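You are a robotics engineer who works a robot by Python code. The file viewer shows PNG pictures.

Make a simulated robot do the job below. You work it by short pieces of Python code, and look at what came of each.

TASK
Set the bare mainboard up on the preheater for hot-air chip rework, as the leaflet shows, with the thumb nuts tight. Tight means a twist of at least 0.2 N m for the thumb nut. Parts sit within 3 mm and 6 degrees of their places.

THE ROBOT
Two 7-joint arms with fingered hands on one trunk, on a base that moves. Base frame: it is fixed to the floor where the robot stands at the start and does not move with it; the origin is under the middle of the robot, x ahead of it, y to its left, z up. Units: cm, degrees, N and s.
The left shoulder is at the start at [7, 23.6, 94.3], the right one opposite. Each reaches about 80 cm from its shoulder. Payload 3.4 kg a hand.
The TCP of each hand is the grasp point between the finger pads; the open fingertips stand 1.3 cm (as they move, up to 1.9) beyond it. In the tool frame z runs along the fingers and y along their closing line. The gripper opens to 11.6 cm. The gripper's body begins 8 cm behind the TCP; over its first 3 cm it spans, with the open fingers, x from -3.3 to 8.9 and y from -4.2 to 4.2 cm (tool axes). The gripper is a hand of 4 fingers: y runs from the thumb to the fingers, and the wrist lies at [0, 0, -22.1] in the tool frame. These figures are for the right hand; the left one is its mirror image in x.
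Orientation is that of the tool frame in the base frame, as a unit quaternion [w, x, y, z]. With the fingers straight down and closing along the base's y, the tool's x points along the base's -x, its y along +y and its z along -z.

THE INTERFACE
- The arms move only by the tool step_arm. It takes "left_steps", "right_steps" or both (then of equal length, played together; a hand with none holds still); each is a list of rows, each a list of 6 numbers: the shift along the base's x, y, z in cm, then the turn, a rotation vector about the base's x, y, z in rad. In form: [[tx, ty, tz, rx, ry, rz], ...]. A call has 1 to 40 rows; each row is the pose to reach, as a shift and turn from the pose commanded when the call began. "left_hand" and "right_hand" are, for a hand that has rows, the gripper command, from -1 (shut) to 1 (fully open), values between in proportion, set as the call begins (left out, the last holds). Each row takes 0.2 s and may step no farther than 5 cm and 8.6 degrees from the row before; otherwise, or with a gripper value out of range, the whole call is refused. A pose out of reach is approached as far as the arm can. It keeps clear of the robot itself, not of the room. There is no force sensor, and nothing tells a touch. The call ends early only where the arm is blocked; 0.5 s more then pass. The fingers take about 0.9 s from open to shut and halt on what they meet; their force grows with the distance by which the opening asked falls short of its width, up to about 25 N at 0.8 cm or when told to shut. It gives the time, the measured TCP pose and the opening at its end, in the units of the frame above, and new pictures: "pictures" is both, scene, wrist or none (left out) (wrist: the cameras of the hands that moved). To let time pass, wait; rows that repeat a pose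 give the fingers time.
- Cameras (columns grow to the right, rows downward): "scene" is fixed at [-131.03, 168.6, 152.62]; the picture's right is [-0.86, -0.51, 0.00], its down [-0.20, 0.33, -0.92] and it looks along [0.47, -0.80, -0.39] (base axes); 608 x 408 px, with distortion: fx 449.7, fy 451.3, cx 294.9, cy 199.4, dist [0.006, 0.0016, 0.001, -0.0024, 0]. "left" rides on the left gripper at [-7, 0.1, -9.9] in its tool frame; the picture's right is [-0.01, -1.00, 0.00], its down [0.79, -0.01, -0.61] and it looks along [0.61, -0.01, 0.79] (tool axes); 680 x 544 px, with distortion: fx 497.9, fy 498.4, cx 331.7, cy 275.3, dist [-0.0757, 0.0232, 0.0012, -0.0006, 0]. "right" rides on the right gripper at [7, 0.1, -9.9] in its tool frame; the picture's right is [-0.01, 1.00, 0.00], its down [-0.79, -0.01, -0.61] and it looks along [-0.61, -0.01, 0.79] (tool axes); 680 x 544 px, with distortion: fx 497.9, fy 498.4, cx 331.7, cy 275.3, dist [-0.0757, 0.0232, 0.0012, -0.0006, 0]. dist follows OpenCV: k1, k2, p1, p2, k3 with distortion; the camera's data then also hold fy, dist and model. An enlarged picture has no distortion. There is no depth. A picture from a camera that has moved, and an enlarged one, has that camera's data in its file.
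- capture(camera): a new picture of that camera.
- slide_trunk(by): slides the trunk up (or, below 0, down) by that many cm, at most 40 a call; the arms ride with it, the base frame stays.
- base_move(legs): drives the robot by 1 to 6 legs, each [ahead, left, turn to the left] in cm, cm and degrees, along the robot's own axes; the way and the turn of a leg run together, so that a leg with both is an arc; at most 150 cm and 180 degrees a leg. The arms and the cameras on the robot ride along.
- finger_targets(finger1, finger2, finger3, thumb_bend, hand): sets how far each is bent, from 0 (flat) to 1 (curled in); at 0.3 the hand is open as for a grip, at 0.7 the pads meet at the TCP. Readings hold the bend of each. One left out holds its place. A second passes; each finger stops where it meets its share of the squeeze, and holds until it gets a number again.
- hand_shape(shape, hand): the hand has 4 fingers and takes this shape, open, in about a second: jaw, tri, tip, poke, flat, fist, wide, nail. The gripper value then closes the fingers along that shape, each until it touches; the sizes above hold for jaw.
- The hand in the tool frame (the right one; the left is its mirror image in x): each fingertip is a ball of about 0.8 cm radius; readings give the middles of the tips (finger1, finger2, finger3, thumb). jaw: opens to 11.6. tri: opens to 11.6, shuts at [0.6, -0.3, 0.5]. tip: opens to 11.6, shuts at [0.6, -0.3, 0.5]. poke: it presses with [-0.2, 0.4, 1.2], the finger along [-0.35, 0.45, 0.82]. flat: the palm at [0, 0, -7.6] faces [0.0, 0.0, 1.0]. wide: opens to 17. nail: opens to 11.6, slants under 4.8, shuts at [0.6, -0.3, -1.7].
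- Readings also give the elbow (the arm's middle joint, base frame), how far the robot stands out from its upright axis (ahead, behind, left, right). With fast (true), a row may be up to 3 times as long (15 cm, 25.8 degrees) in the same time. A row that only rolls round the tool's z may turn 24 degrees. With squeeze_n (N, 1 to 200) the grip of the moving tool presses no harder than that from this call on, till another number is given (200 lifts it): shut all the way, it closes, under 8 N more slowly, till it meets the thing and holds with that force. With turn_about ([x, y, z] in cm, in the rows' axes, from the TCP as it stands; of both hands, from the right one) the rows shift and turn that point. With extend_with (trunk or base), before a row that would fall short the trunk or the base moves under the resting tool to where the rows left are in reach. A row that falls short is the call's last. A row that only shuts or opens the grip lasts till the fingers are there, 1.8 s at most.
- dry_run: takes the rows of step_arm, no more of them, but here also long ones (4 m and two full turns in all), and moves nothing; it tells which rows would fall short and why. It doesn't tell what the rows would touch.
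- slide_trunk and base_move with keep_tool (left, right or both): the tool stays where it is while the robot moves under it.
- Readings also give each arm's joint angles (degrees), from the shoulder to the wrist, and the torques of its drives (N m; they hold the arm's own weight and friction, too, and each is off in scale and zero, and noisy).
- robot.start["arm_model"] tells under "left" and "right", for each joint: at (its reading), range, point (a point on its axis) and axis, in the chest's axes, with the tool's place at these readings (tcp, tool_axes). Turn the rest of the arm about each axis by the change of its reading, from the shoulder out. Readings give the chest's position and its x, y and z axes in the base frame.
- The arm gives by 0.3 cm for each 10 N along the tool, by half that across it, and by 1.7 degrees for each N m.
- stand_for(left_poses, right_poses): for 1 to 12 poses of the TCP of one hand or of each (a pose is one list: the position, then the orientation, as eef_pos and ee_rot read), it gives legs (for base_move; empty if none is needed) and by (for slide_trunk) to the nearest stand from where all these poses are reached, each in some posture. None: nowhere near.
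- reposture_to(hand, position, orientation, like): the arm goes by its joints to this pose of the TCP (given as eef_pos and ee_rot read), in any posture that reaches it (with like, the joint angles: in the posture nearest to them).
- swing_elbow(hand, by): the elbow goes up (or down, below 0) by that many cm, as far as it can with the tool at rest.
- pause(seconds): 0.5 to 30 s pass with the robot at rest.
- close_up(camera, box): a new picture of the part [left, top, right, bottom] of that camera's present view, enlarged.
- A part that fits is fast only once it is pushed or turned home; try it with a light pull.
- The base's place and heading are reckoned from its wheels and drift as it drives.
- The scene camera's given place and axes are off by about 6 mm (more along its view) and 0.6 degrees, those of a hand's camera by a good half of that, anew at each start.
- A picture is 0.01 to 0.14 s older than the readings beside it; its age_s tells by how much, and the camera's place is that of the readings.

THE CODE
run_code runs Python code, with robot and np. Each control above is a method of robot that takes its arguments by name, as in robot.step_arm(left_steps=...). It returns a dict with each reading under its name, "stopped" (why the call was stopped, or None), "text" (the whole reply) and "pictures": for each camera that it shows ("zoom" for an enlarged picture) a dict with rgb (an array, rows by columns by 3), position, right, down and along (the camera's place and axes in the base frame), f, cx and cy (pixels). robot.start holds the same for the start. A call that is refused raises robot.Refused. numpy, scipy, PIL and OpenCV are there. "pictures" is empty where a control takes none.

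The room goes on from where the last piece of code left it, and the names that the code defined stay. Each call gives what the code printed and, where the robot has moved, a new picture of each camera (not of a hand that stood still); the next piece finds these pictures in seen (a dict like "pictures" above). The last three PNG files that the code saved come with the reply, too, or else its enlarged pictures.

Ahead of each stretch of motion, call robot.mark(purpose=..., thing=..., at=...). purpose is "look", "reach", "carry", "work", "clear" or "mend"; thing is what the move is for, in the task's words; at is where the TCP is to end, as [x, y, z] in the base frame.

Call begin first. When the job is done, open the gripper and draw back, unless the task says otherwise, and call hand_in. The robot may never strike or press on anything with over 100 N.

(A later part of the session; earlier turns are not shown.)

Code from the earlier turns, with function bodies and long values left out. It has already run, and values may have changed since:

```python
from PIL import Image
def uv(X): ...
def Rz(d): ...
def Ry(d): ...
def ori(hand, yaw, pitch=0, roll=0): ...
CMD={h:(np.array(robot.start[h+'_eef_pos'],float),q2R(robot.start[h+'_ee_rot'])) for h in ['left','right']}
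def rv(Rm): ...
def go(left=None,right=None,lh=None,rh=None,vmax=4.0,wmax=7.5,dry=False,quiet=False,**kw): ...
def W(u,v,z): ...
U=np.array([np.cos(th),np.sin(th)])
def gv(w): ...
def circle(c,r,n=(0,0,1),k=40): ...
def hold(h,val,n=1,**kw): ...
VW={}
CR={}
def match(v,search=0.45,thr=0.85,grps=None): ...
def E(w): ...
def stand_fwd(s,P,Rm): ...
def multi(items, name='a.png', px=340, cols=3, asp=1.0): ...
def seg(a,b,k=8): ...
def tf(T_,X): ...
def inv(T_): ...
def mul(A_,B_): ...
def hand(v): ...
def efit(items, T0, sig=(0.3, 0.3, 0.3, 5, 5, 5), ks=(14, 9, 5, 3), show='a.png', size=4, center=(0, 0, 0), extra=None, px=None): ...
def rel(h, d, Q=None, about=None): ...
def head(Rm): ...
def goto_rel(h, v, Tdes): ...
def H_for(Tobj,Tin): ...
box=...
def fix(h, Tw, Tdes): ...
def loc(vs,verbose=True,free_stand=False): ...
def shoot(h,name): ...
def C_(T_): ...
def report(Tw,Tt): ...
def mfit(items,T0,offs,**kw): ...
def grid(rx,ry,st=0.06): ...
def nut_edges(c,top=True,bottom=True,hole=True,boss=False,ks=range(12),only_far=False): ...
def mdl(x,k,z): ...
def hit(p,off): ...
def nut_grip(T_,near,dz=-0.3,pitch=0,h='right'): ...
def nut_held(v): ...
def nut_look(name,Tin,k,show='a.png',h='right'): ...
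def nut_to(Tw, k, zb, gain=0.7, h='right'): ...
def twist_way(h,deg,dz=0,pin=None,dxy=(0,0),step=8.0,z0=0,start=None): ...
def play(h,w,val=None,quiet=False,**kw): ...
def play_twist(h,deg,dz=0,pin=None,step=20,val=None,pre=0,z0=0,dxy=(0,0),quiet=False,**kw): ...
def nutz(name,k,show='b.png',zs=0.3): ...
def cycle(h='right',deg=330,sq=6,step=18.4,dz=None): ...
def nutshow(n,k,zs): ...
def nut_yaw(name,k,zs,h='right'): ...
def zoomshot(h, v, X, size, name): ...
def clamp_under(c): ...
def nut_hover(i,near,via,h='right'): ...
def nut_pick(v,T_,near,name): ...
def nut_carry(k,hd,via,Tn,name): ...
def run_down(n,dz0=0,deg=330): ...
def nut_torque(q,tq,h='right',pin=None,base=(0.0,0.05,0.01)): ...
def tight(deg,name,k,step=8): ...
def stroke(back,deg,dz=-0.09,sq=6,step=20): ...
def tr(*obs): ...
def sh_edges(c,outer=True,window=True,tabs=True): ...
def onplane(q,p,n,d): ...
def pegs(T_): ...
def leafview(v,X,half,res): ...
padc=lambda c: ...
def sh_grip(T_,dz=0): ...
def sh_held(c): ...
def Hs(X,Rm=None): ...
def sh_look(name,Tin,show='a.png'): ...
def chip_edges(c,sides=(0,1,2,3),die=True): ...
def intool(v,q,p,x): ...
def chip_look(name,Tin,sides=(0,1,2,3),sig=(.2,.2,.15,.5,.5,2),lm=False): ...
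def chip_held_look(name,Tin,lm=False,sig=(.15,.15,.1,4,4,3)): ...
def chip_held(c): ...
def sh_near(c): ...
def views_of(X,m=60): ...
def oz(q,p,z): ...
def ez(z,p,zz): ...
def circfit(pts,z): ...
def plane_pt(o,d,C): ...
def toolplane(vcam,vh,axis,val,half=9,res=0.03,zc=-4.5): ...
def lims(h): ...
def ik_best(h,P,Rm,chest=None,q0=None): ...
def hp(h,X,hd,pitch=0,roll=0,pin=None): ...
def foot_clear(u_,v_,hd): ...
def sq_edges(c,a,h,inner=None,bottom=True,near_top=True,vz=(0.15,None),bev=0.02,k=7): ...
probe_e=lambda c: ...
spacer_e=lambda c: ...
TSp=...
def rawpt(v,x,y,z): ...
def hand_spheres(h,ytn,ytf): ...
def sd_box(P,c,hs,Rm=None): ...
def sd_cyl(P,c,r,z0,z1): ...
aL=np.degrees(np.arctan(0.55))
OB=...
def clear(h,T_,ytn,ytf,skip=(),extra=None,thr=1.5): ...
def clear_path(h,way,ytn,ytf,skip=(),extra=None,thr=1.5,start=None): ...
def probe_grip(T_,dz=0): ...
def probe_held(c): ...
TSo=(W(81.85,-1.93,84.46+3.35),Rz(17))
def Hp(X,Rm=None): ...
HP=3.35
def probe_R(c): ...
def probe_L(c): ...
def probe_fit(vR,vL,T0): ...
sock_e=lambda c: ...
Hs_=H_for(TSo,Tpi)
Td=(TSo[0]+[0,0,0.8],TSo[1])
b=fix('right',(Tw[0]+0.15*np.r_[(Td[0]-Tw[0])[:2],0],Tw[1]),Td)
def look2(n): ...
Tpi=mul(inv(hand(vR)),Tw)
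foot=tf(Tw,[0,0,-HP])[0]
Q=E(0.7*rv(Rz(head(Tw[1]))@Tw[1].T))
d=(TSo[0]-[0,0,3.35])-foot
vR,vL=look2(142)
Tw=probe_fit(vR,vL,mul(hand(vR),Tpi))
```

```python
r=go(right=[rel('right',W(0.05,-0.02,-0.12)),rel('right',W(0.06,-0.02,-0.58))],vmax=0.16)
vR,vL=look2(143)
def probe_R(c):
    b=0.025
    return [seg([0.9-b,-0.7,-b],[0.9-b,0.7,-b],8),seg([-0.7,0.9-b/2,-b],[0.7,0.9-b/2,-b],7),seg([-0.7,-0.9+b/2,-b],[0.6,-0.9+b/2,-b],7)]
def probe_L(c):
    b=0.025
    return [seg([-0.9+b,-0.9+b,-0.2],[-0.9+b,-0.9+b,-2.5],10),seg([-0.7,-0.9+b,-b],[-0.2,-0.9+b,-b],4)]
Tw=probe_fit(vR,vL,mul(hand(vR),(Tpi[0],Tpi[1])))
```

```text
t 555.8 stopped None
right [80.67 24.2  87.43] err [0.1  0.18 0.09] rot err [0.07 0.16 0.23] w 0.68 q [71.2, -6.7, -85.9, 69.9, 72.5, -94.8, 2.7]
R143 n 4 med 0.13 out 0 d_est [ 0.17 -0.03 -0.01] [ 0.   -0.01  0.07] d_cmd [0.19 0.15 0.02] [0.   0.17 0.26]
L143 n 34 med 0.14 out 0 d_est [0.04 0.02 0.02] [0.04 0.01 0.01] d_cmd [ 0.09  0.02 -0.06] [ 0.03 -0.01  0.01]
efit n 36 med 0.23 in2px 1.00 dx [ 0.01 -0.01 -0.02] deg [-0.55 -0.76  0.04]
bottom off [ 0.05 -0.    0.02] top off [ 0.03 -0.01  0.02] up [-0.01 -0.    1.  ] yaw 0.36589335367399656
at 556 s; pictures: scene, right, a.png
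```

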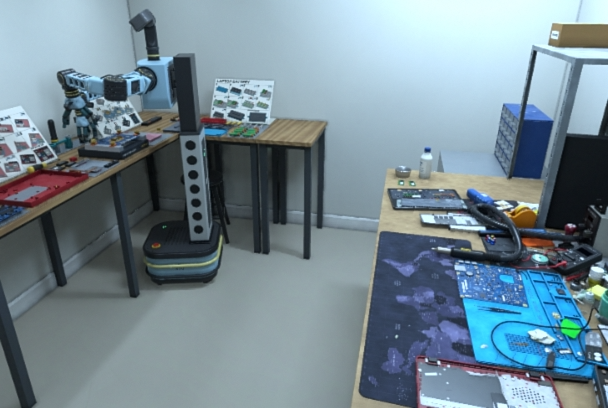

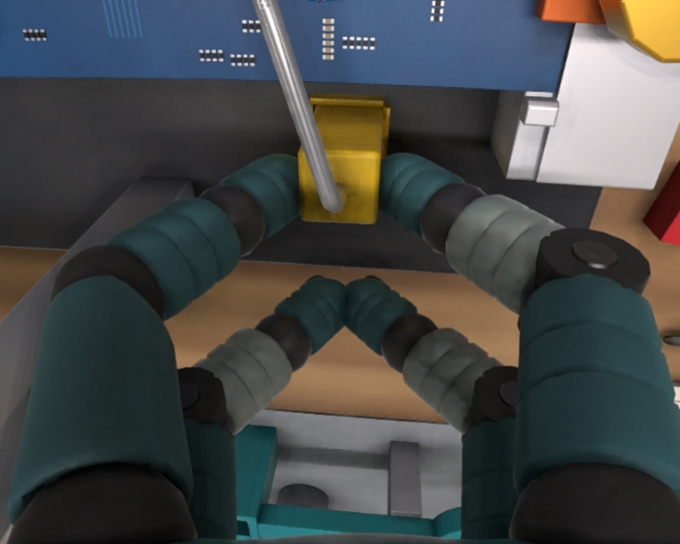

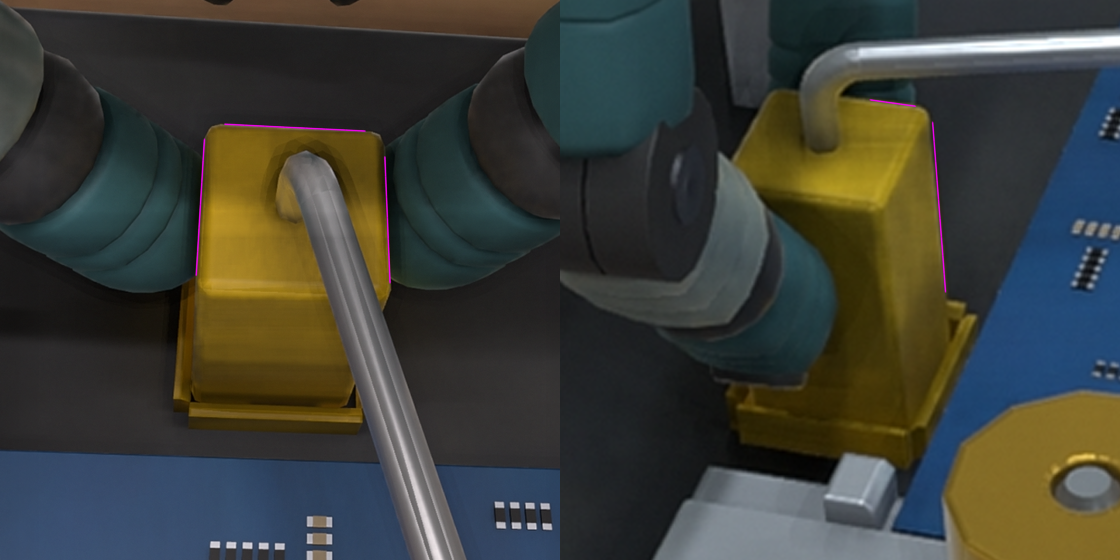

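```python
TPr2=Tw
def sd_seg(P,a,b,r):
    a,b=np.array(a,float),np.array(b,float);t=np.clip((P-a)@(b-a)/((b-a)@(b-a)),0,1);return np.linalg.norm(P-a-t[:,None]*(b-a),axis=1)-r
OB['probe']=lambda P:np.min([sd_box(P,np.array([81.87,-1.94,86.15]),np.array([.9,.9,1.7])),sd_seg(P,[81.87,-1.94,88.9],[77.9,-3.1,88.85],.25),sd_seg(P,[77.9,-3.1,88.85],[75.6,-4.05,87.6],.25)],0)
H0=hand(vR);print('open here',clear('right',H0,2.0,2.0))
def spacer_grip(T_,dz=0):
    Rg=ori('right',head(T_[1])-90,0);return (tf(T_,[0,0,-0.6+dz])[0]-Rg@np.array([1.9,0.05,0.45]),Rg)
Hg=spacer_grip(TSp,3.8)
way1=[(H0[0]+W(0,0.1,1.5),H0[1]),(H0[0]+W(0,0.5,3.0),H0[1]),(H0[0]+W(1.5,2.0,5.5),H0[1])]
way2=[(W(92,-1,94),ori('right',-5,0,-3)),(W(97.5,-12,92.5),ori('right',-45,0)),(Hg[0]+W(-0.6,1.2,2.5),Hg[1]),Hg]
res=clear_path('right',way1,2.0,2.0,skip=('table',),thr=1.2,start=H0)+clear_path('right',way2,2.7,2.7,skip=('table',),thr=1.5,start=way1[-1]);print(res,clear('right',spacer_grip(TSp),2.7,2.7))
```

```text
open here {'post': 0.23, 'heater': 1.24, 'rails': 1.22, 'probe': 0.27}
[{'post': 0.23, 'probe': 0.27}, {'post': 0.29, 'probe': 0.47}, {'post': 0.59, 'probe': 0.99}, {}, {}, {}, {}] {'spacer': 0.44}
at 556 s; pictures: none, as the robot has not moved
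```

```python
r=go(right=[rel('right',[0,0,-0.12])],vmax=0.2,quiet=True)
robot.mark(purpose='clear',thing='thermocouple probe',at=C_(way1[-1])[0].round(1).tolist())
r=go(right=[rel('right',[0,0,0.08])],rh=gv(2.35),quiet=True);print(r['right_fingertips'])
if r['right_gripper_width']<2.1: r=go(right=[CMD['right']],quiet=True);print(r['right_fingertips'])
r=go(right=[rel('right',W(0,0.05,1.5)),rel('right',W(0,0.4,3.0)),rel('right',W(1.5,2.0,5.5))],vmax=1.5)
robot.mark(purpose='reach',thing='spacer',at=C_(spacer_grip(TSp))[0].round(1).tolist())
r=go(right=[C_(w_) for w_ in way2],rh=gv(3.7),vmax=3.5,wmax=8.2)
vR=shoot('right','R144');loc([vR])
T2=mfit([(vR,spacer_e)],TSp,grid(.3,.3,.1),sig=(.2,.2,.05,.01,.01,2),ks=(10,5,3),size=6,center=(0,0,-1.2));print(uv(T2[0]),head(T2[1]))
vL=shoot('left','L144');match(vL,0.45,0.85);loc([vL])
T_=efit([(vL,lambda c:sq_edges(c,0.9,3.35,bottom=False,near_top=False,vz=(0.2,2.5),bev=0.03))],TSo,sig=(.1,.1,.1,2,2,2),ks=(8,5,3),size=12,center=(-2.5,-1,-1),show='b.png');report(T_,TSo)
```

```text
[[1.91, 2.0, 0.55], [-1.94, 1.89, 0.53], [-1.86, -1.86, 0.51], [1.89, -2.0, 0.48]]
t 559.4 stopped None
right [81.52 26.42 92.97] err [0.15 0.03 0.17] rot err [-0.   -0.09  0.13] w 2.21 q [77.8, -11.0, -82.3, 63.2, 76.4, -98.9, -0.2]
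t 562.4 stopped None
right [102.72  12.15  87.29] err [0.12 0.14 0.16] rot err [-0.03 -0.1  -0.08] w 3.59 q [67.9, 28.9, -75.0, 81.2, 70.3, -90.7, 62.9]
R144 n 0 med 0.00 out 0 d_est [0. 0. 0.] [-0. -0.  0.] d_cmd [0.11 0.02 0.08] [-0.02 -0.04 -0.09]
score 9.5 efit n 54 med 0.58 in2px 0.94 dx [-0.    0.01  0.03] deg [-0.   -0.    0.02]
[100.94 -18.5   83.6 ] 21.46310436518869
L144 n 34 med 0.14 out 0 d_est [0.04 0.02 0.01] [0.04 0.01 0.01] d_cmd [ 0.09  0.01 -0.06] [ 0.04 -0.    0.01]
efit n 27 med 0.27 in2px 1.00 dx [ 0.01 -0.04  0.03] deg [-0.16 -0.08  0.94]
off [-0.   -0.04  0.03] yaw 0.94 up [-0.  0.  1.]
at 562 s; pictures: scene, right, a.png, b.png
```

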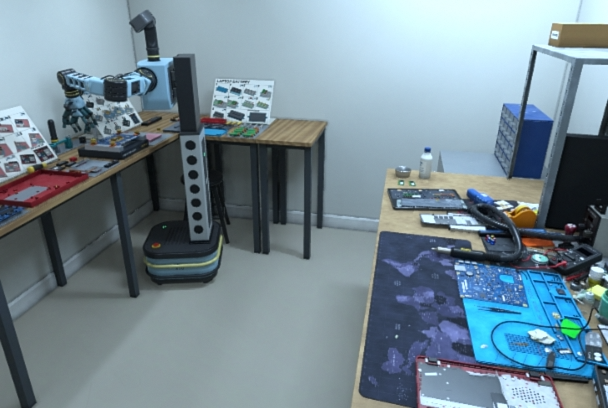

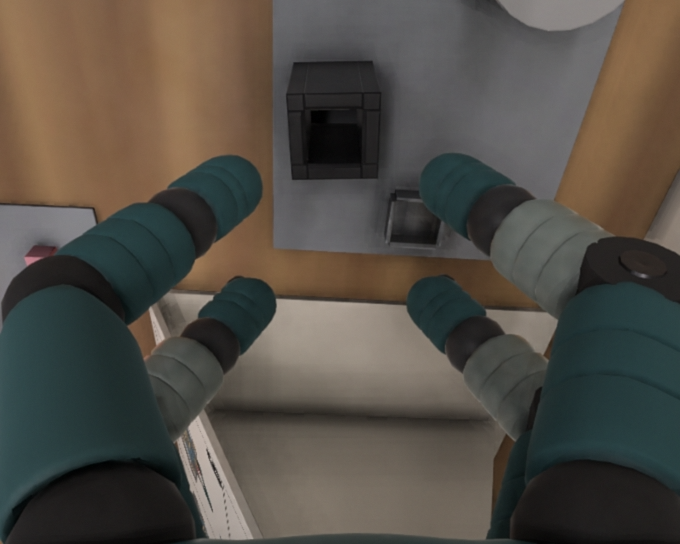

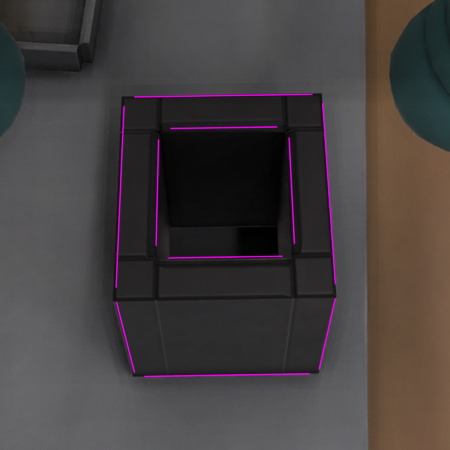

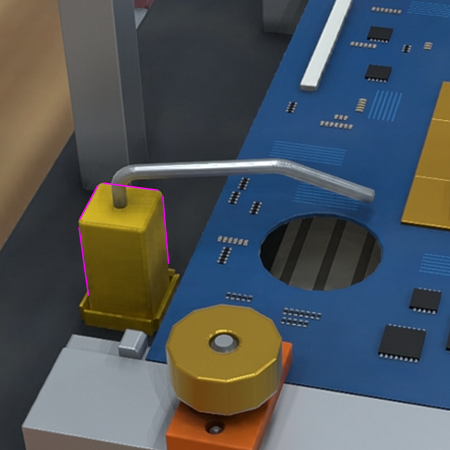

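```python
Hg=spacer_grip(T2,0.22)
r=go(right=[goto_rel('right',vR,(Hg[0]+[0,0,1.5],Hg[1])),goto_rel('right',vR,Hg)],vmax=1.3)
r=hold('right',-1,n=6,squeeze_n=7)
v2=shoot('right','R145');loc([v2],verbose=0)
def spacer_held(c):
    a=1.335;i=0.84
    return [seg([-1.1,-a,0],[1.1,-a,0],8),seg([-1.15,a,-3.5],[1.15,a,-3.5],8),seg([-.7,i,0],[.7,i,0],6),seg([-.7,-i,0],[.7,-i,0],6)]+[seg([s*i,-.7,0],[s*i,.7,0],6) for s in (1,-1)]+[seg([s*a,a,-1.5],[s*a,a,-3.35],6) for s in (1,-1)]+[seg([s*a,0.7,0],[s*a,1.2,0],3) for s in (1,-1)]
Tw=mfit([(v2,spacer_held)],T2,grid(.24,.24,.08),sig=(.2,.2,.08,1,2,2),ks=(10,5,3),size=6,center=(0,0,-1.2));print(uv(Tw[0]),head(Tw[1]),Rz(-18)@Tw[1][:,2])
Tsi=mul(inv(hand(v2)),Tw);print(Tsi[0])
TPo=(W(84.05,-7.54,95.93),Rz(17))
def Hsp(X,Rm=None): return H_for((W(*X),TPo[1] if Rm is None else Rm),Tsi)
ex=np.c_[tf(Tsi,[[x,y,z] for x in (-1,0,1) for y in (-1,0,1) for z in (-3.2,-2,-1)]),np.full(27,0.35)]
x0=uv(Tw[0]);way=[Hsp(x0+[-0.1,0,2],Tw[1]),Hsp((98.5,-16.5,91)),Hsp((91,-11,100.5)),Hsp((85,-8,101.5)),Hsp((84.05,-7.54,100.8)),Hsp((84.05,-7.54,99.95))]
res=clear_path('right',way,1.95,0.6,skip=('table','spacer'),extra=ex,thr=1.2);print(res)
if min([d for o in res for d in o.values()]+[9])>0.3:
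    robot.mark(purpose='carry',thing='spacer onto the post',at=C_(Hsp((84.05,-7.54,88.6)))[0].round(1).tolist())
    r=go(right=[C_(w_) for w_ in way],vmax=2.8)
    vR,vL=look2(146);Tw=mul(hand(vR),Tsi)
    ls=[tf(Tw,c) for c in box(-1.335,1.335,-1.335,1.335,-3.5,0)]+[tf(TPo,c) for c in box(-.8,.8,-.8,.8,-6,-0.15)]
    multi([(vR,Tw[0]-[0,0,3],8,ls),(vL,Tw[0]-[0,0,3],8,ls)],'b.png',px=600)
```

```text
t 563.5 stopped None
right [102.47  11.97  83.63] err [0.03 0.11 0.1 ] rot err [-0.23 -0.01  0.04] w 3.59 q [64.6, 28.0, -76.3, 78.9, 67.9, -86.9, 61.5]
t 565.7 None w 1.3 [[1.9, 2.02, 0.51], [-1.89, 0.66, 0.4], [-1.92, -0.36, 0.4], [1.92, -1.81, 0.43]] [0.62, 0.7, 0.72, 0.63]
score 10.0 efit n 55 med 0.35 in2px 0.87 dx [-0.    0.01  0.01] deg [-0.05  0.   -0.02]
[100.96 -18.44  83.64] 21.422638784286782 [0.01 0.01 1.  ]
[1.89 0.14 0.1 ]
[{}, {}, {}, {}, {}, {'post': 0.45}]
t 568.4 stopped None
right [82.83 17.1  99.93] err [-0.03  0.14 -0.03] rot err [-0.25 -0.25  0.18] w 1.31 q [85.4, 14.4, -80.3, 102.0, 86.4, -99.0, 103.9]
R146 n 11 med 0.29 out 0 d_est [ 0.19 -0.02  0.02] [-0.02 -0.1   0.02] d_cmd [ 0.14  0.05 -0.11] [-0.24 -0.29  0.24]
L146 n 34 med 0.14 out 0 d_est [0.03 0.02 0.01] [0.03 0.02 0.01] d_cmd [ 0.11  0.02 -0.08] [0.03 0.02 0.  ]
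at 568 s; pictures: scene, right, a.png, b.png
```

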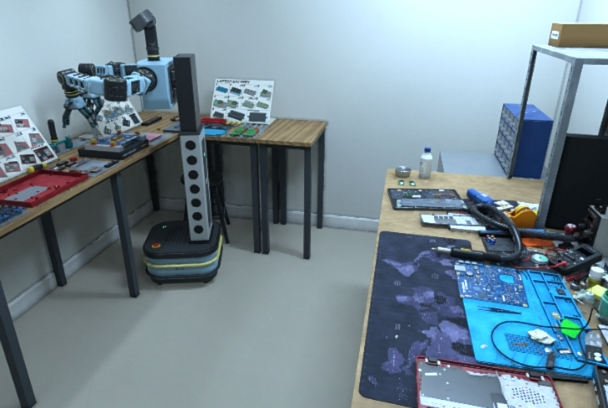

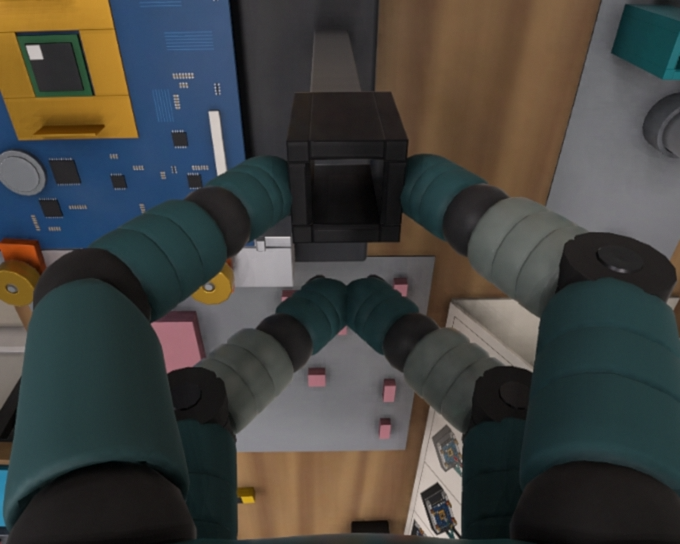

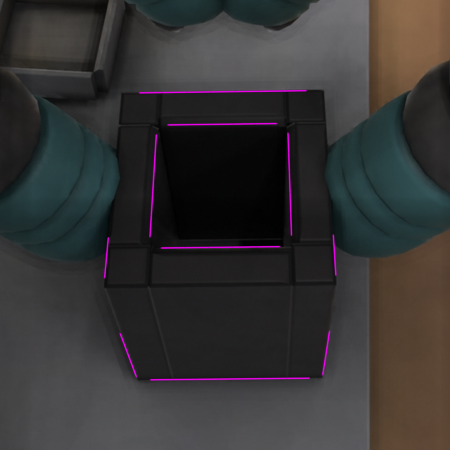

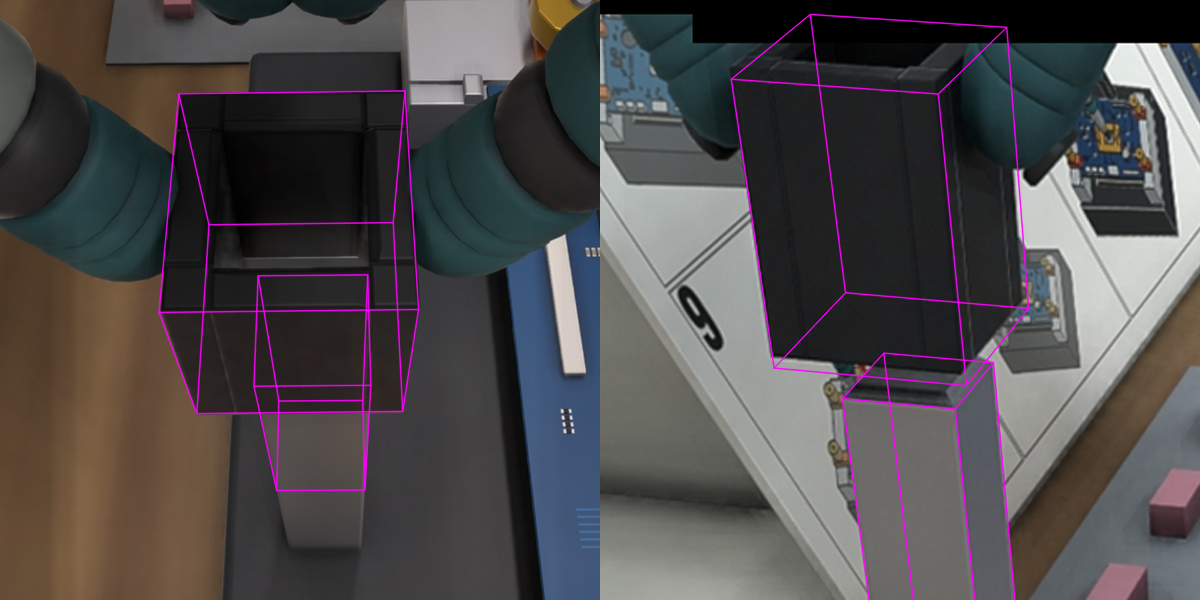

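```python
def spacer_L(c):
    a=1.335
    return [seg([-1.15,a,-3.5],[1.15,a,-3.5],8),seg([-a,1.15,-3.5],[-a,-1.15,-3.5],7),seg([a,a,-1.2],[a,a,-3.35],8),seg([-a,-a,-2.0],[-a,-a,-3.35],5)]
def spacer_fit(vR,vL,T0,L=spacer_L):
    T_=efit([(vR,spacer_held),(vL,L)],T0,sig=(.15,.15,.2,3,3,2),ks=(16,10,5,3),size=7,center=(0,0,-2),px=560)
    b=tf(T_,[0,0,-3.5])[0];print('mouth off',uv(b-TPo[0]),'top off',uv(T_[0]-TPo[0]),'up',Rz(-18)@T_[1][:,2],'yaw',head(T_[1])-head(TPo[1]));return T_
post_L=lambda c:[seg([0.79,0.79,-0.4],[0.79,0.79,-9],14),seg([-0.79,-0.79,-0.6],[-0.79,-0.79,-9],14)]
post_R=lambda c:[seg([s*0.79,0.79,-3.5],[s*0.79,0.79,-11],12) for s in (1,-1)]+[seg([-.65,0.8,-11.47],[.65,0.8,-11.47],6)]
T_=efit([(vR,post_R),(vL,post_L)],TPo,sig=(.1,.1,.01,.2,.2,.3),ks=(6,4,3),show=None);report(T_,TPo)
Tw=spacer_fit(vR,vL,(Tw[0]+[0,0,.15],Tw[1]))
```

```text
efit n 58 med 0.77 in2px 0.98 dx [ 0.01 -0.01  0.  ] deg [-0.14 -0.03 -0.03]
off [ 0.01 -0.01  0.  ] yaw -0.03 up [0. 0. 1.]
efit n 70 med 0.49 in2px 0.89 dx [ 0.01 -0.02 -0.01] deg [1.41 0.15 0.37]
mouth off [0.17 0.04 0.54] top off [ 0.14 -0.03  4.04] up [-0.01 -0.02  1.  ] yaw 0.5956033076640672
at 568 s; pictures: a.png
```

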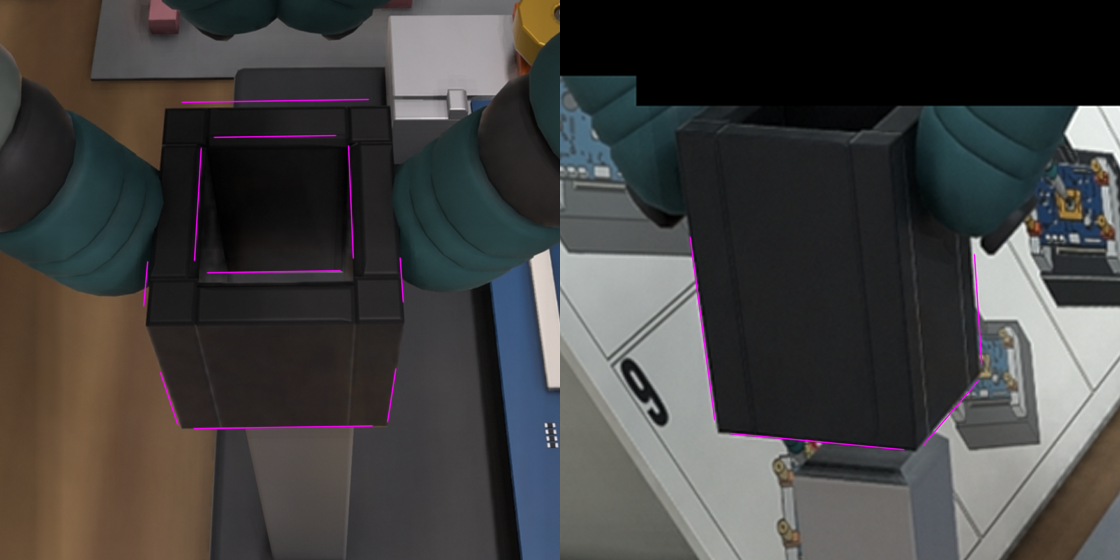

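```python
SPH=3.4;SPA=1.33
def spacer_held(c):
    a=SPA;i=0.84;h=SPH
    return [seg([-1.1,-a,0],[1.1,-a,0],8),seg([-1.15,a,-h],[1.15,a,-h],8),seg([-.7,i,0],[.7,i,0],6),seg([-.7,-i,0],[.7,-i,0],6)]+[seg([s*i,-.7,0],[s*i,.7,0],6) for s in (1,-1)]+[seg([s*a,a,-1.5],[s*a,a,-h+.15],6) for s in (1,-1)]+[seg([s*a,0.7,0],[s*a,1.2,0],3) for s in (1,-1)]
def spacer_L(c):
    a=SPA;h=SPH
    return [seg([-1.15,a,-h],[1.15,a,-h],8),seg([-a,1.15,-h],[-a,-1.15,-h],7),seg([a,a,-1.2],[a,a,-h+.15],8),seg([-a,-a,-2.0],[-a,-a,-h+.15],5)]
def spacer_fit(vR,vL,T0,L=spacer_L,show='a.png'):
    T_=efit([(vR,spacer_held)]+([(vL,L)] if vL else []),T0,sig=(.15,.15,.2,3,3,2),ks=(7,5,3),size=7,center=(0,0,-2),px=560,show=show)
    b=tf(T_,[0,0,-SPH])[0];print('mouth off',uv(b-TPo[0]),'top off',uv(T_[0]-TPo[0]),'up',Rz(-18)@T_[1][:,2],'yaw',head(T_[1])-head(TPo[1]));return T_
for SPH in (3.3,3.5,3.4): print(SPH,end=' ');Tw=spacer_fit(vR,vL,(mul(hand(vR),Tsi)[0]+W(0,0.03,0.06),mul(hand(vR),Tsi)[1]))
```

```text
3.3 efit n 73 med 0.65 in2px 0.96 dx [ 0.   -0.02 -0.1 ] deg [ 0.2  -0.24  0.61]
mouth off [ 0.17 -0.    0.56] top off [0.14 0.01 3.86] up [-0.01  0.    1.  ] yaw 0.8464526540196111
3.5 efit n 79 med 0.84 in2px 0.82 dx [-0.02  0.06  0.09] deg [-0.43 -0.51  0.55]
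mouth off [0.17 0.04 0.55] top off [0.14 0.09 4.05] up [-0.01  0.02  1.  ] yaw 0.789345321591508
3.4 efit n 82 med 0.57 in2px 0.83 dx [-0.02  0.02 -0.  ] deg [ 0.29 -0.43  0.48]
mouth off [0.17 0.04 0.56] top off [0.13 0.05 3.96] up [-0.01  0.    1.  ] yaw 0.7131046917457411
at 568 s; pictures: a.png
```

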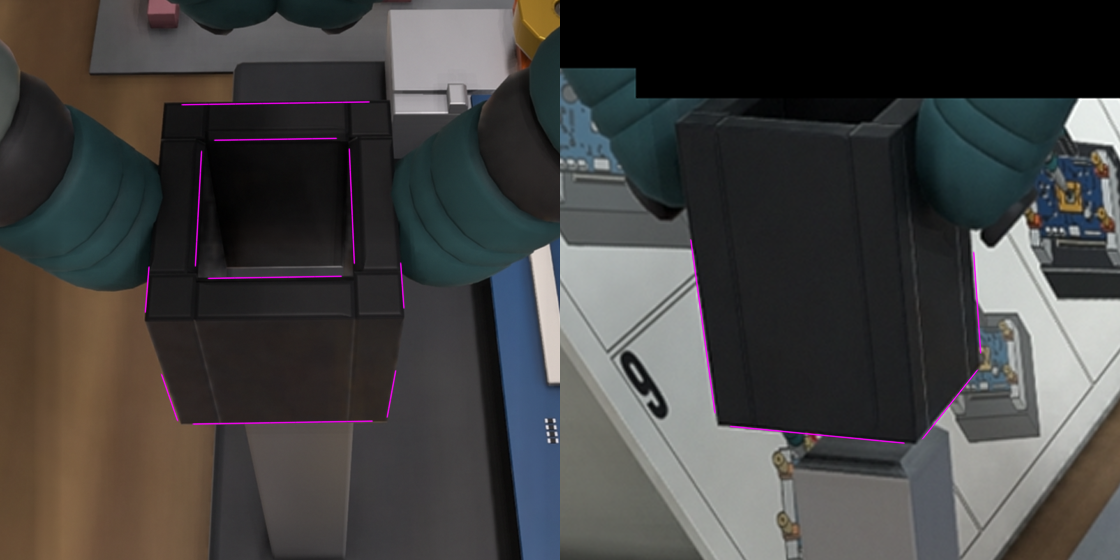

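```python
Tsi=mul(inv(hand(vR)),Tw);m=tf(Tw,[0,0,-SPH])[0]
r=go(right=[rel('right',W(-0.135,-0.02,-0.42),Rz(-0.6),m)],vmax=0.22)
vR,vL=look2(147);Tw=spacer_fit(vR,vL,mul(hand(vR),Tsi))
```

```text
t 569.4 stopped None
right [82.85 16.82 99.76] err [ 0.13 -0.08  0.22] rot err [-0.36 -0.01  0.21] w 1.31 q [85.1, 14.6, -80.5, 102.4, 86.1, -98.8, 104.5]
R147 n 11 med 0.20 out 0 d_est [ 0.18  0.02 -0.07] [ 0.05 -0.15  0.08] d_cmd [ 0.22 -0.01  0.04] [-0.2  -0.18  0.32]
L147 n 34 med 0.14 out 0 d_est [0.04 0.02 0.01] [0.04 0.01 0.  ] d_cmd [ 0.09  0.01 -0.06] [ 0.04 -0.    0.  ]
efit n 79 med 0.58 in2px 0.85 dx [ 0.   -0.01 -0.03] deg [ 0.06 -0.03 -0.11]
mouth off [ 0.09 -0.06  0.26] top off [ 0.05 -0.05  3.66] up [-0.01  0.    1.  ] yaw 0.09016942241748538
at 569 s; pictures: scene, right, a.png
```

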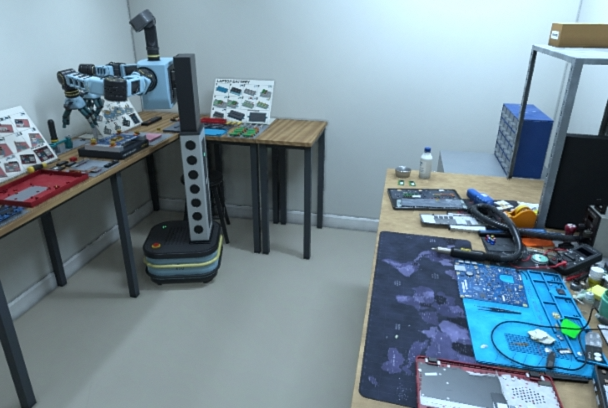

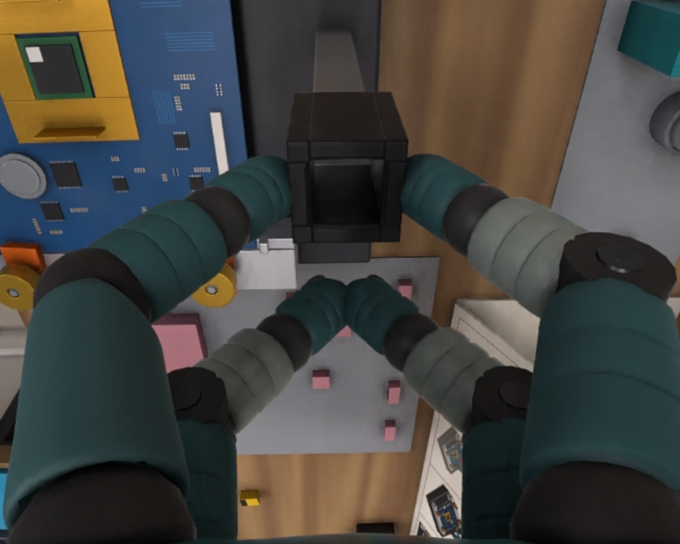

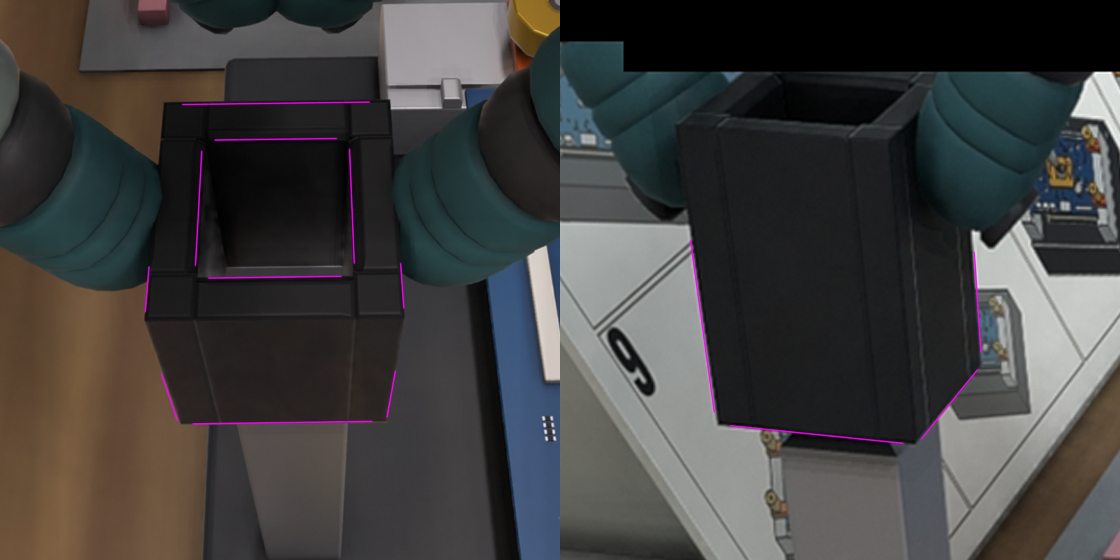

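```python
r=go(right=[rel('right',W(-0.06,0.04,-0.25)),rel('right',W(-0.06,0.04,-1.8))],vmax=0.3)
vR,vL=look2(148);Tw=spacer_fit(vR,vL,mul(hand(vR),Tsi));print(mul(inv(hand(vR)),Tw)[0],Tsi[0])
```

```text
t 571.4 stopped None
right [82.7  16.86 97.78] err [ 0.05 -0.06  0.04] rot err [-0.36 -0.01  0.3 ] w 1.31 q [83.4, 14.5, -82.1, 102.4, 84.1, -97.2, 104.5]
R148 n 11 med 0.23 out 0 d_est [ 0.11  0.03 -0.03] [ 0.04 -0.06  0.07] d_cmd [0.19 0.05 0.01] [-0.25 -0.11  0.35]
L148 n 34 med 0.14 out 0 d_est [0.04 0.02 0.02] [0.04 0.01 0.  ] d_cmd [ 0.09  0.01 -0.06] [ 0.04 -0.    0.  ]
efit n 74 med 0.59 in2px 0.91 dx [ 0.   -0.   -0.01] deg [-2.66 -0.94  0.46]
mouth off [ 0.02 -0.12 -1.55] top off [-0.01  0.05  1.85] up [-0.01  0.05  1.  ] yaw 0.7103876079035132
[1.94 0.14 0.05] [1.94 0.13 0.04]
at 571 s; pictures: scene, right, a.png
```

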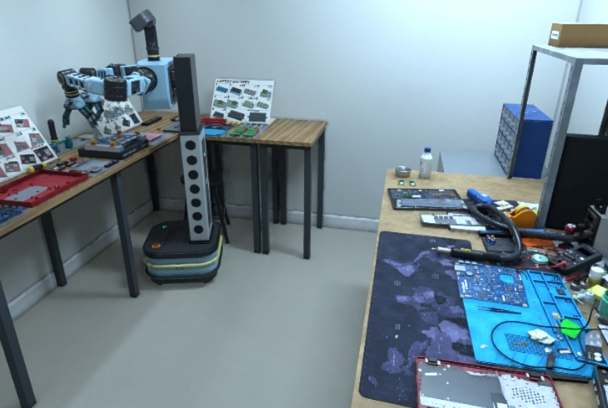

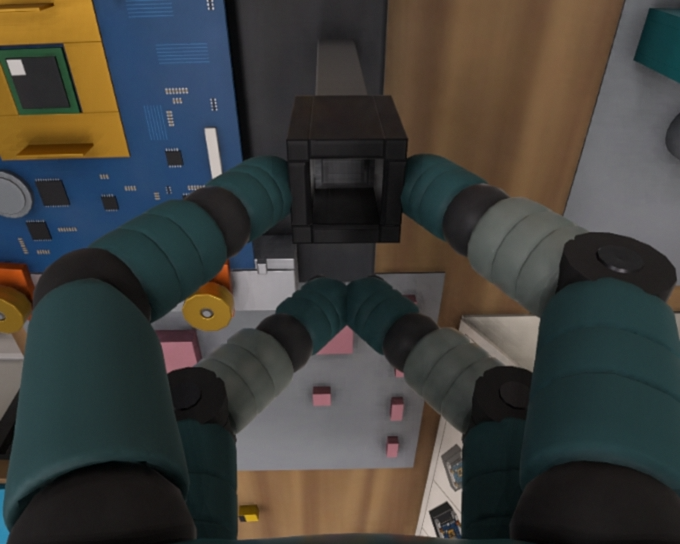

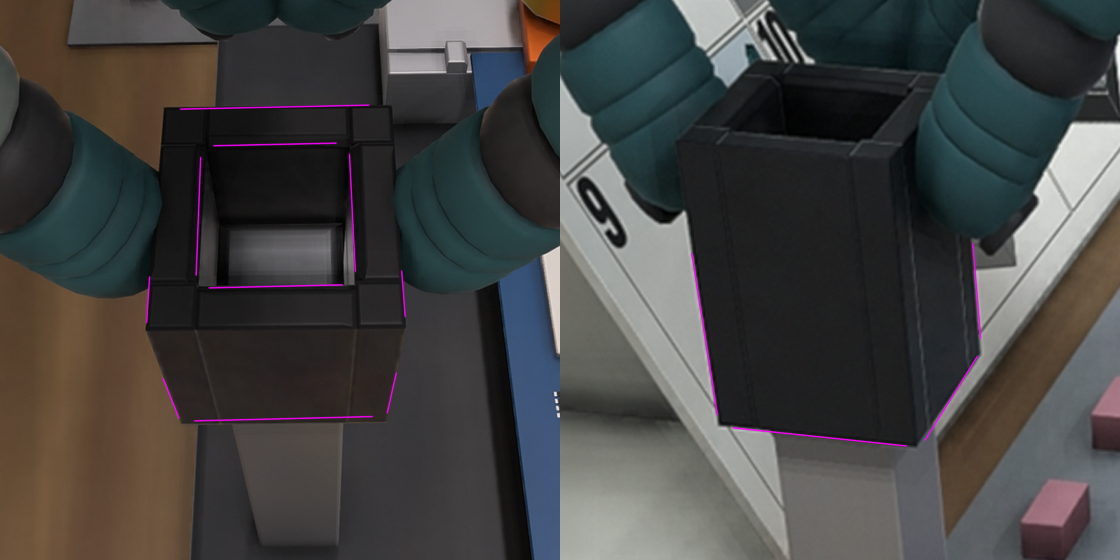

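```python
r=go(right=[rel('right',W(0,-0.03,-9.05))],vmax=1.0)
vR=shoot('right','R149');match(vR,0.45,0.85);loc([vR]);Tw=spacer_fit(vR,None,mul(hand(vR),(Tsi[0],Tsi[1])));print(uv(Tw[0]),uv(vR['P']))
for hd,X,pt in [(97,(85,-24,94),25),(80,(83,-24,94),25),(60,(80,-21,94),22)]:
    T_=hp('right',X,hd,pt,0,pin=(0,0,0));q,e,m=ik_best('right',*C_(T_));print(hd,q.round(),round(e,2),round(m),clear('right',T_,6.6,6.6,thr=4))
```

```text
t 573.9 stopped None
right [82.93 16.9  88.83] err [0.27 0.02 0.14] rot err [-0.36 -0.01  0.21] w 1.29 q [75.4, 14.8, -90.2, 100.0, 74.5, -88.3, 103.0]
R149 n 4 med 0.66 out 0 d_est [ 0.06  0.01 -0.05] [ 0.03 -0.    0.02] d_cmd [0.23 0.05 0.06] [-0.32 -0.02  0.3 ]
efit n 39 med 0.34 in2px 0.97 dx [ 0.01 -0.06 -0.12] deg [-0.2   0.08 -0.35]
mouth off [  0.03  -0.06 -10.66] top off [ 0.01 -0.04 -7.26] up [-0.01  0.01  1.  ] yaw -0.18142333077707207
[84.06 -7.58 88.67] [83.9  -9.46 88.81]
97 [  67.   67.  -78.  134.   84.  -65. -106.] 0.0 10 {}
80 [ 66.  69. -79. 143.  71. -65. -78.] 0.01 1 {}
60 [ 49.  48. -66. 144.  54. -90. -48.] 1.09 0 {'nuts': 3.66}
at 574 s; pictures: scene, right, a.png
```

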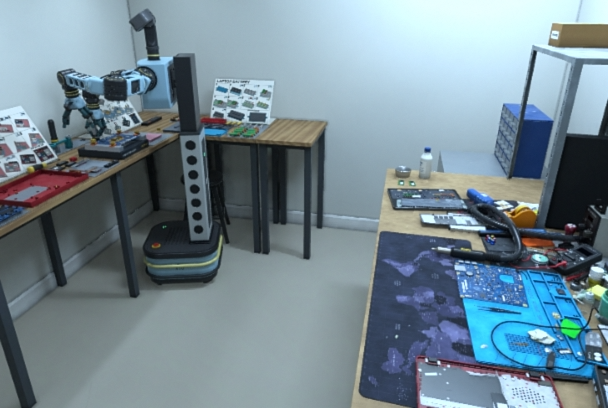

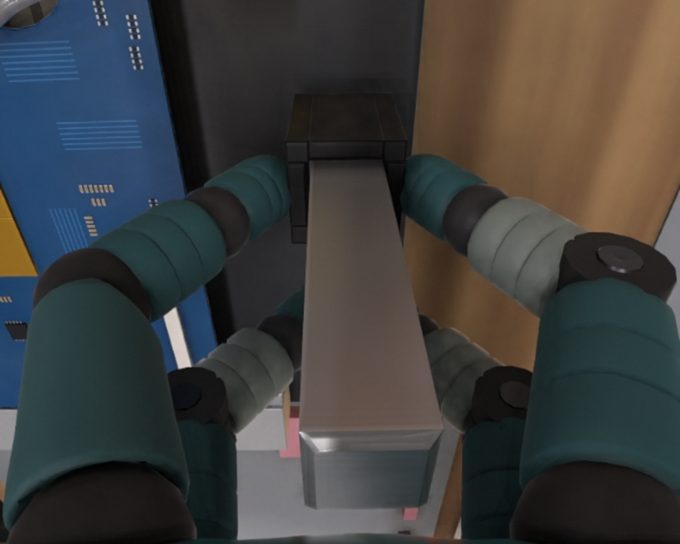

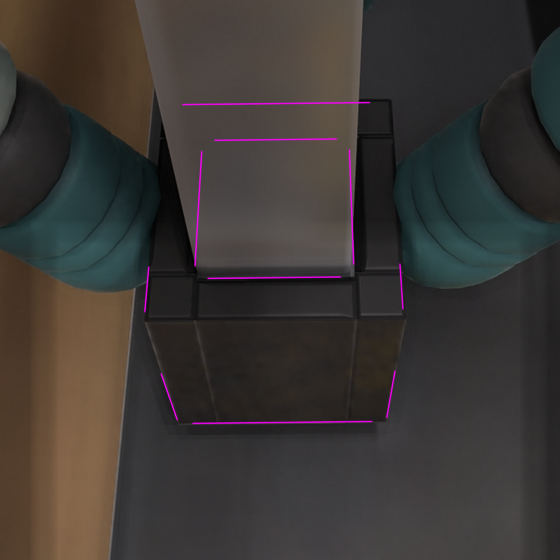

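```python
multi([(VW['L148'],W(96,10,82),14),(VW['R105'],W(96,9,83),14),(VW['R115'],W(96,9,83),14),(VW['R143'],W(102,-1,84),16),(VW['R137'],W(102,-5,84),14),(VW['L17'],W(101,4,84),14)],'a.png',px=420)
z=robot.close_up(camera='scene',box=[0,90,120,170])['pictures']['zoom'];Image.fromarray(z['rgb']).save('b.png')
```

```text
at 574 s; pictures: a.png, b.png
```

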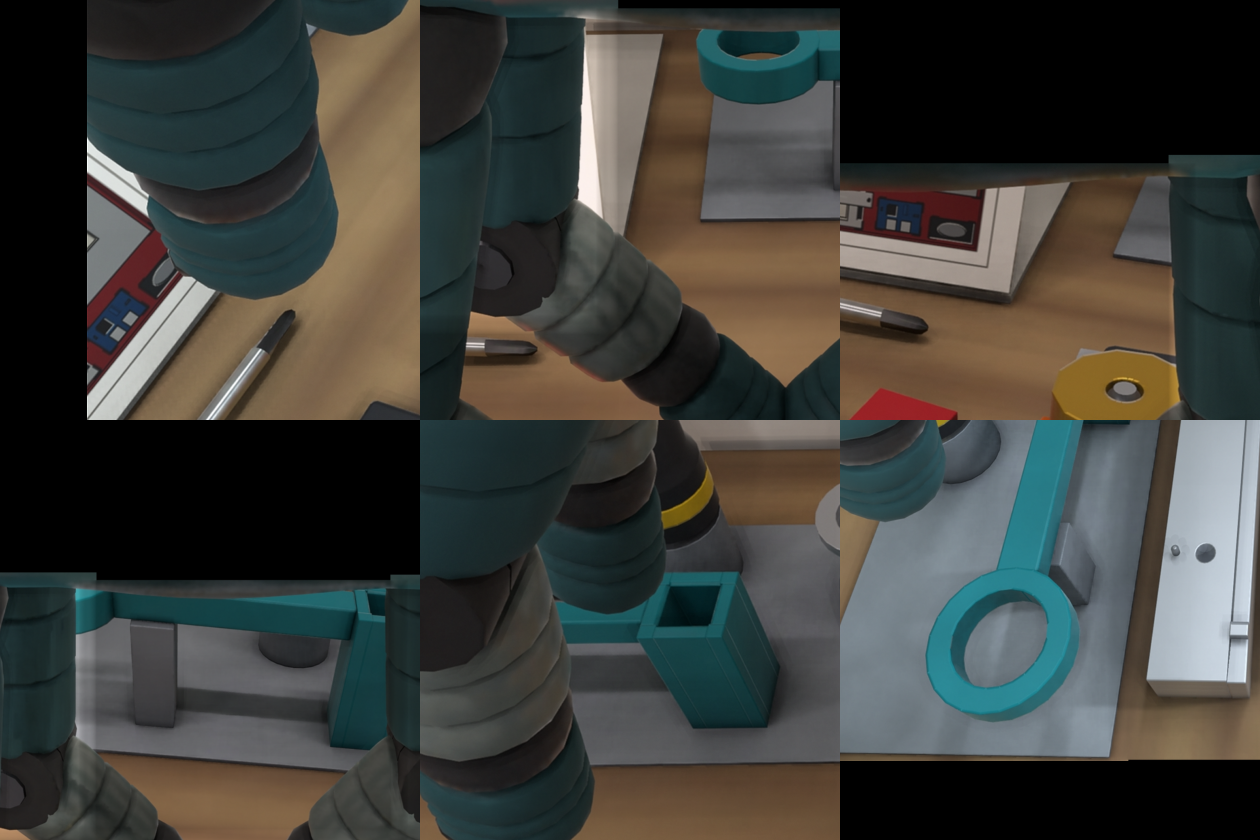

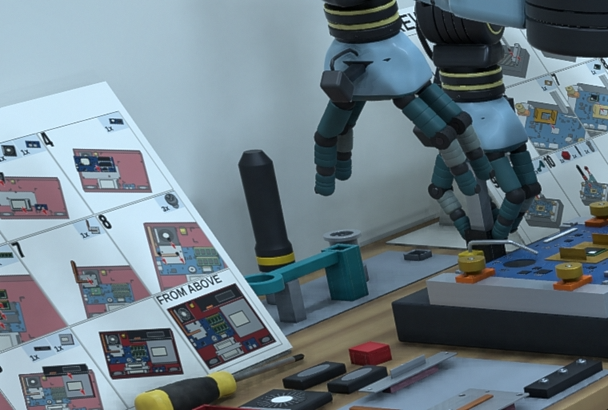

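```python
A=CR['a']
print(oz(A,(1010,302),79.95),oz(A,(662,35),80.2),oz(A,(627,232),80.1),'rest',oz(A,(133,724),80.1),oz(A,(173,726),80.1),oz(A,(1087,604),80.1),oz(A,(1095,567),80.1))
AR=dict(a=1.33,i=0.84,h=5.5,bw=0.7,bh=1.2,L=12.2,R=2.2,r=1.45)
# arm frame: origin at the sleeve's top centre, x toward the ring
def arm_e(c,sleeve=True,beam=True,ring=True):
    p=AR;cs=[]
    if sleeve:
        a=p['a'];cs+=[seg([-a,-1.15,0],[-a,1.15,0],7)]+[seg([-1.15,s*a,0],[1.15,s*a,0],7) for s in (1,-1) if c[1]*s<a]+[seg([-1.15,s*a,-p['h']],[1.15,s*a,-p['h']],7) for s in (1,-1) if c[1]*s>a]
        cs+=[seg([s*p['i'],-.7,0],[s*p['i'],.7,0],5) for s in (1,-1)]+[seg([-.7,s*p['i'],0],[.7,s*p['i'],0],5) for s in (1,-1)]
    if beam: cs+=[seg([1.8,s*p['bw'],0 if c[1]*s<p['bw'] else -p['bh']],[9.6,s*p['bw'],0 if c[1]*s<p['bw'] else -p['bh']],14) for s in (1,-1)]
    if ring: cs+=[circle([p['L'],0,0],p['r'],k=24)]
    return cs
TAr=efit([(VW['L17'],arm_e),(VW['R137'],lambda c:arm_e(c,beam=False,ring=False))],(W(101.78,-7.55,85.6),Rz(107.1)),sig=(.2,.2,.1,.01,.01,1),ks=(8,5,3),size=17,center=(5,0,-1),px=560);print(uv(TAr[0]),head(TAr[1]))
OB['leaf2']=lambda P:sd_box(P,np.array([94.4+0.55*14+.15,9.9+22,94.3]),np.array([0.25,22,16]),Ry(aL))
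OB['spacer']=lambda P:sd_box(P,np.array([84.05,-7.54,86.16]),np.array([1.35,1.35,1.7]))
def arm_grip(T_,dz=0,x=7.55):
    Rg=ori('left',head(T_[1])-180,0);return (tf(T_,[x,0,-0.5+dz])[0]-Rg@np.array([0,0.0,0.45]),Rg)
print(clear('left',arm_grip(TAr),2.0,2.0),clear('left',arm_grip(TAr,4),2.0,2.0),clear('left',arm_grip(TAr,8),2.0,2.0))
```

```text
[95.3  10.06 79.95] [114.25   9.73  80.2 ] [98.73  9.88 80.1 ] rest [101.19   2.    80.1 ] [101.26   0.35  80.1 ] [101.02   1.92  80.1 ] [100.95   0.45  80.1 ]
efit n 128 med 1.09 in2px 0.78 dx [ 0.02  0.01 -0.05] deg [ 0.   -0.   -0.13]
[101.81  -7.54  85.55] 106.97049110331285
{'wand': 0.75, 'arm': 0.37, 'leaf2': 1.0} {'wand': 0.75, 'leaf2': 1.04} {'wand': 0.96, 'leaf2': 1.1}
at 574 s; pictures: a.png
```

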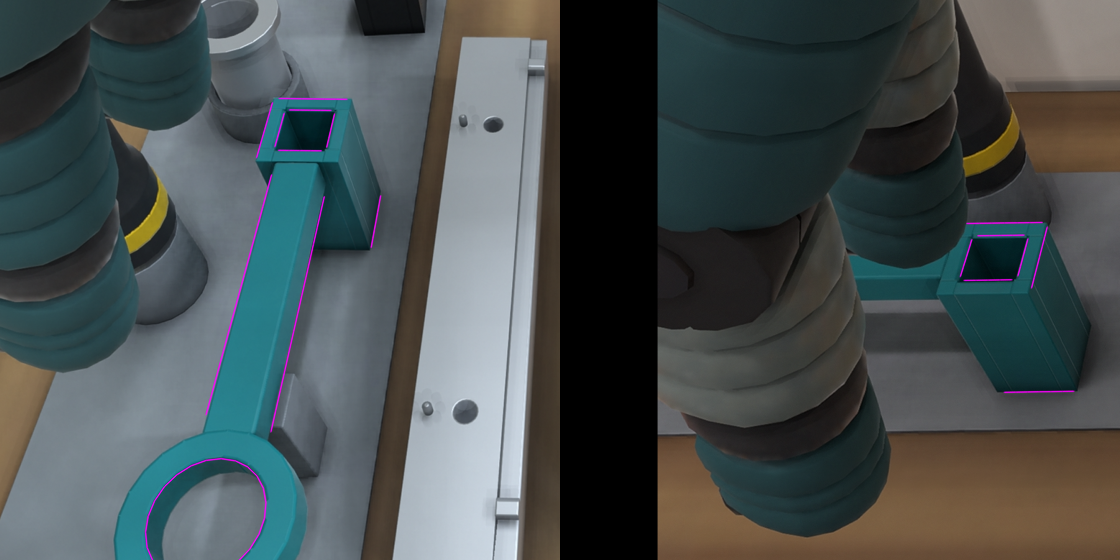

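```python
r=go(right=[rel('right',[0,0,-0.22])],vmax=0.3,quiet=True)
robot.mark(purpose='clear',thing='spacer',at=C_(hp('right',(84.5,-18,94),-80,pin=(0,0,0)))[0].round(1).tolist())
r=go(right=[CMD['right']],rh=gv(3.7),quiet=True);print(r['right_fingertips'])
w1=[stand_fwd(3,*rel('right',[0,0,1.8])),stand_fwd(3,*rel('right',W(0,-3,4))),hp('right',(84.5,-18,94),-80,pin=(0,0,0))]
res=clear_path('right',w1,2.65,2.65,skip=('table','spacer'),thr=1.2);print(res)
assert min([d for o in res for d in o.values()]+[9])>0.2
r=go(right=[C_(w_) for w_ in w1],vmax=2.5,quiet=True)
wr=[hp('right',(85.5,-21,95),-10,5,pin=(0,0,0)),hp('right',(86,-23,94.5),60,14,pin=(0,0,0)),hp('right',(86,-23,94),100,22,pin=(0,0,0))]
Hg=arm_grip(TAr,4.2,7.35)
wl=[hp('left',(86,7,100),-85,4,pin=(0,0,0)),hp('left',(97.5,0.3,95),-91,0,pin=(0,0,0)),(Hg[0]+W(-0.6,0,2),Hg[1]),Hg]
a=clear_path('right',wr,6.6,6.6,skip=('table',),thr=2);b=clear_path('left',wl[:1],6.6,6.6,skip=('table',),thr=2)+clear_path('left',wl[1:],2.0,2.0,skip=('table',),thr=2,start=wl[0]);print(a,b)
if min([d for o in a+b for d in o.values()]+[9])>0.4:
    robot.mark(purpose='reach',thing='wand arm',at=C_(arm_grip(TAr,0,7.35))[0].round(1).tolist())
    r=go(left=[C_(w_) for w_ in wl],right=[C_(w_) for w_ in wr],lh=gv(2.4),rh=1,vmax=3.5,wmax=8.3)
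    vR,vL=look2(150)
    T2=mfit([(vL,lambda c:arm_e(c,ring=False))],TAr,grid(.3,.3,.1),sig=(.2,.2,.05,.01,.01,1),ks=(10,5,3),size=14,center=(4,0,-1),px=560);print(uv(T2[0]),head(T2[1]))
    multi([(vR,W(84.05,-7.54,90),14,[tf(TPo,c) for c in box(-.8,.8,-.8,.8,-8,-0.15)]+[tf(TPo,c) for c in box(-1.33,1.33,-1.33,1.33,-11.47,-8.07)])],'b.png',px=560)
```

```text
[[1.93, 2.85, 0.54], [-1.91, 2.59, 0.47], [-1.86, -2.63, 0.51], [1.77, -2.63, 0.56]]
[{'post': 0.21, 'board': 0.77}, {'post': 0.72}, {}]
[{}, {}, {}] [{}, {}, {'leaf2': 1.26, 'wand': 0.91}, {'wand': 0.58, 'leaf2': 1.24}]
t 583.1 stopped None
left [97.12 31.14 89.64] err [-0.02 -0.23  0.01] rot err [ 0.04 -0.   -0.06] w 2.32 q [91.4, 4.7, -112.2, 47.9, -73.8, 74.7, 23.2]
right [89.11  4.81 93.97] err [0.   0.08 0.02] rot err [ 0.13 -0.18 -0.06] w 11.51 q [80.2, 62.1, -89.8, 130.2, 86.6, -65.2, -105.7]
R150 n 10 med 0.39 out 0 d_est [ 0.09  0.02 -0.06] [-0.02 -0.02 -0.  ] d_cmd [ 0.04  0.1  -0.05] [ 0.11 -0.14 -0.01]
L150 n 0 med 0.00 out 0 d_est [ 0. -0.  0.] [-0. -0.  0.] d_cmd [-0.02 -0.18 -0.  ] [ 0.07  0.08 -0.12]
score 11.3 efit n 62 med 0.56 in2px 0.97 dx [-0.    0.   -0.01] deg [ 0.  0. -0.]
[101.75  -7.73  85.53] 106.83275259243436
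at 583 s; pictures: scene, right, left, a.png, b.png
```

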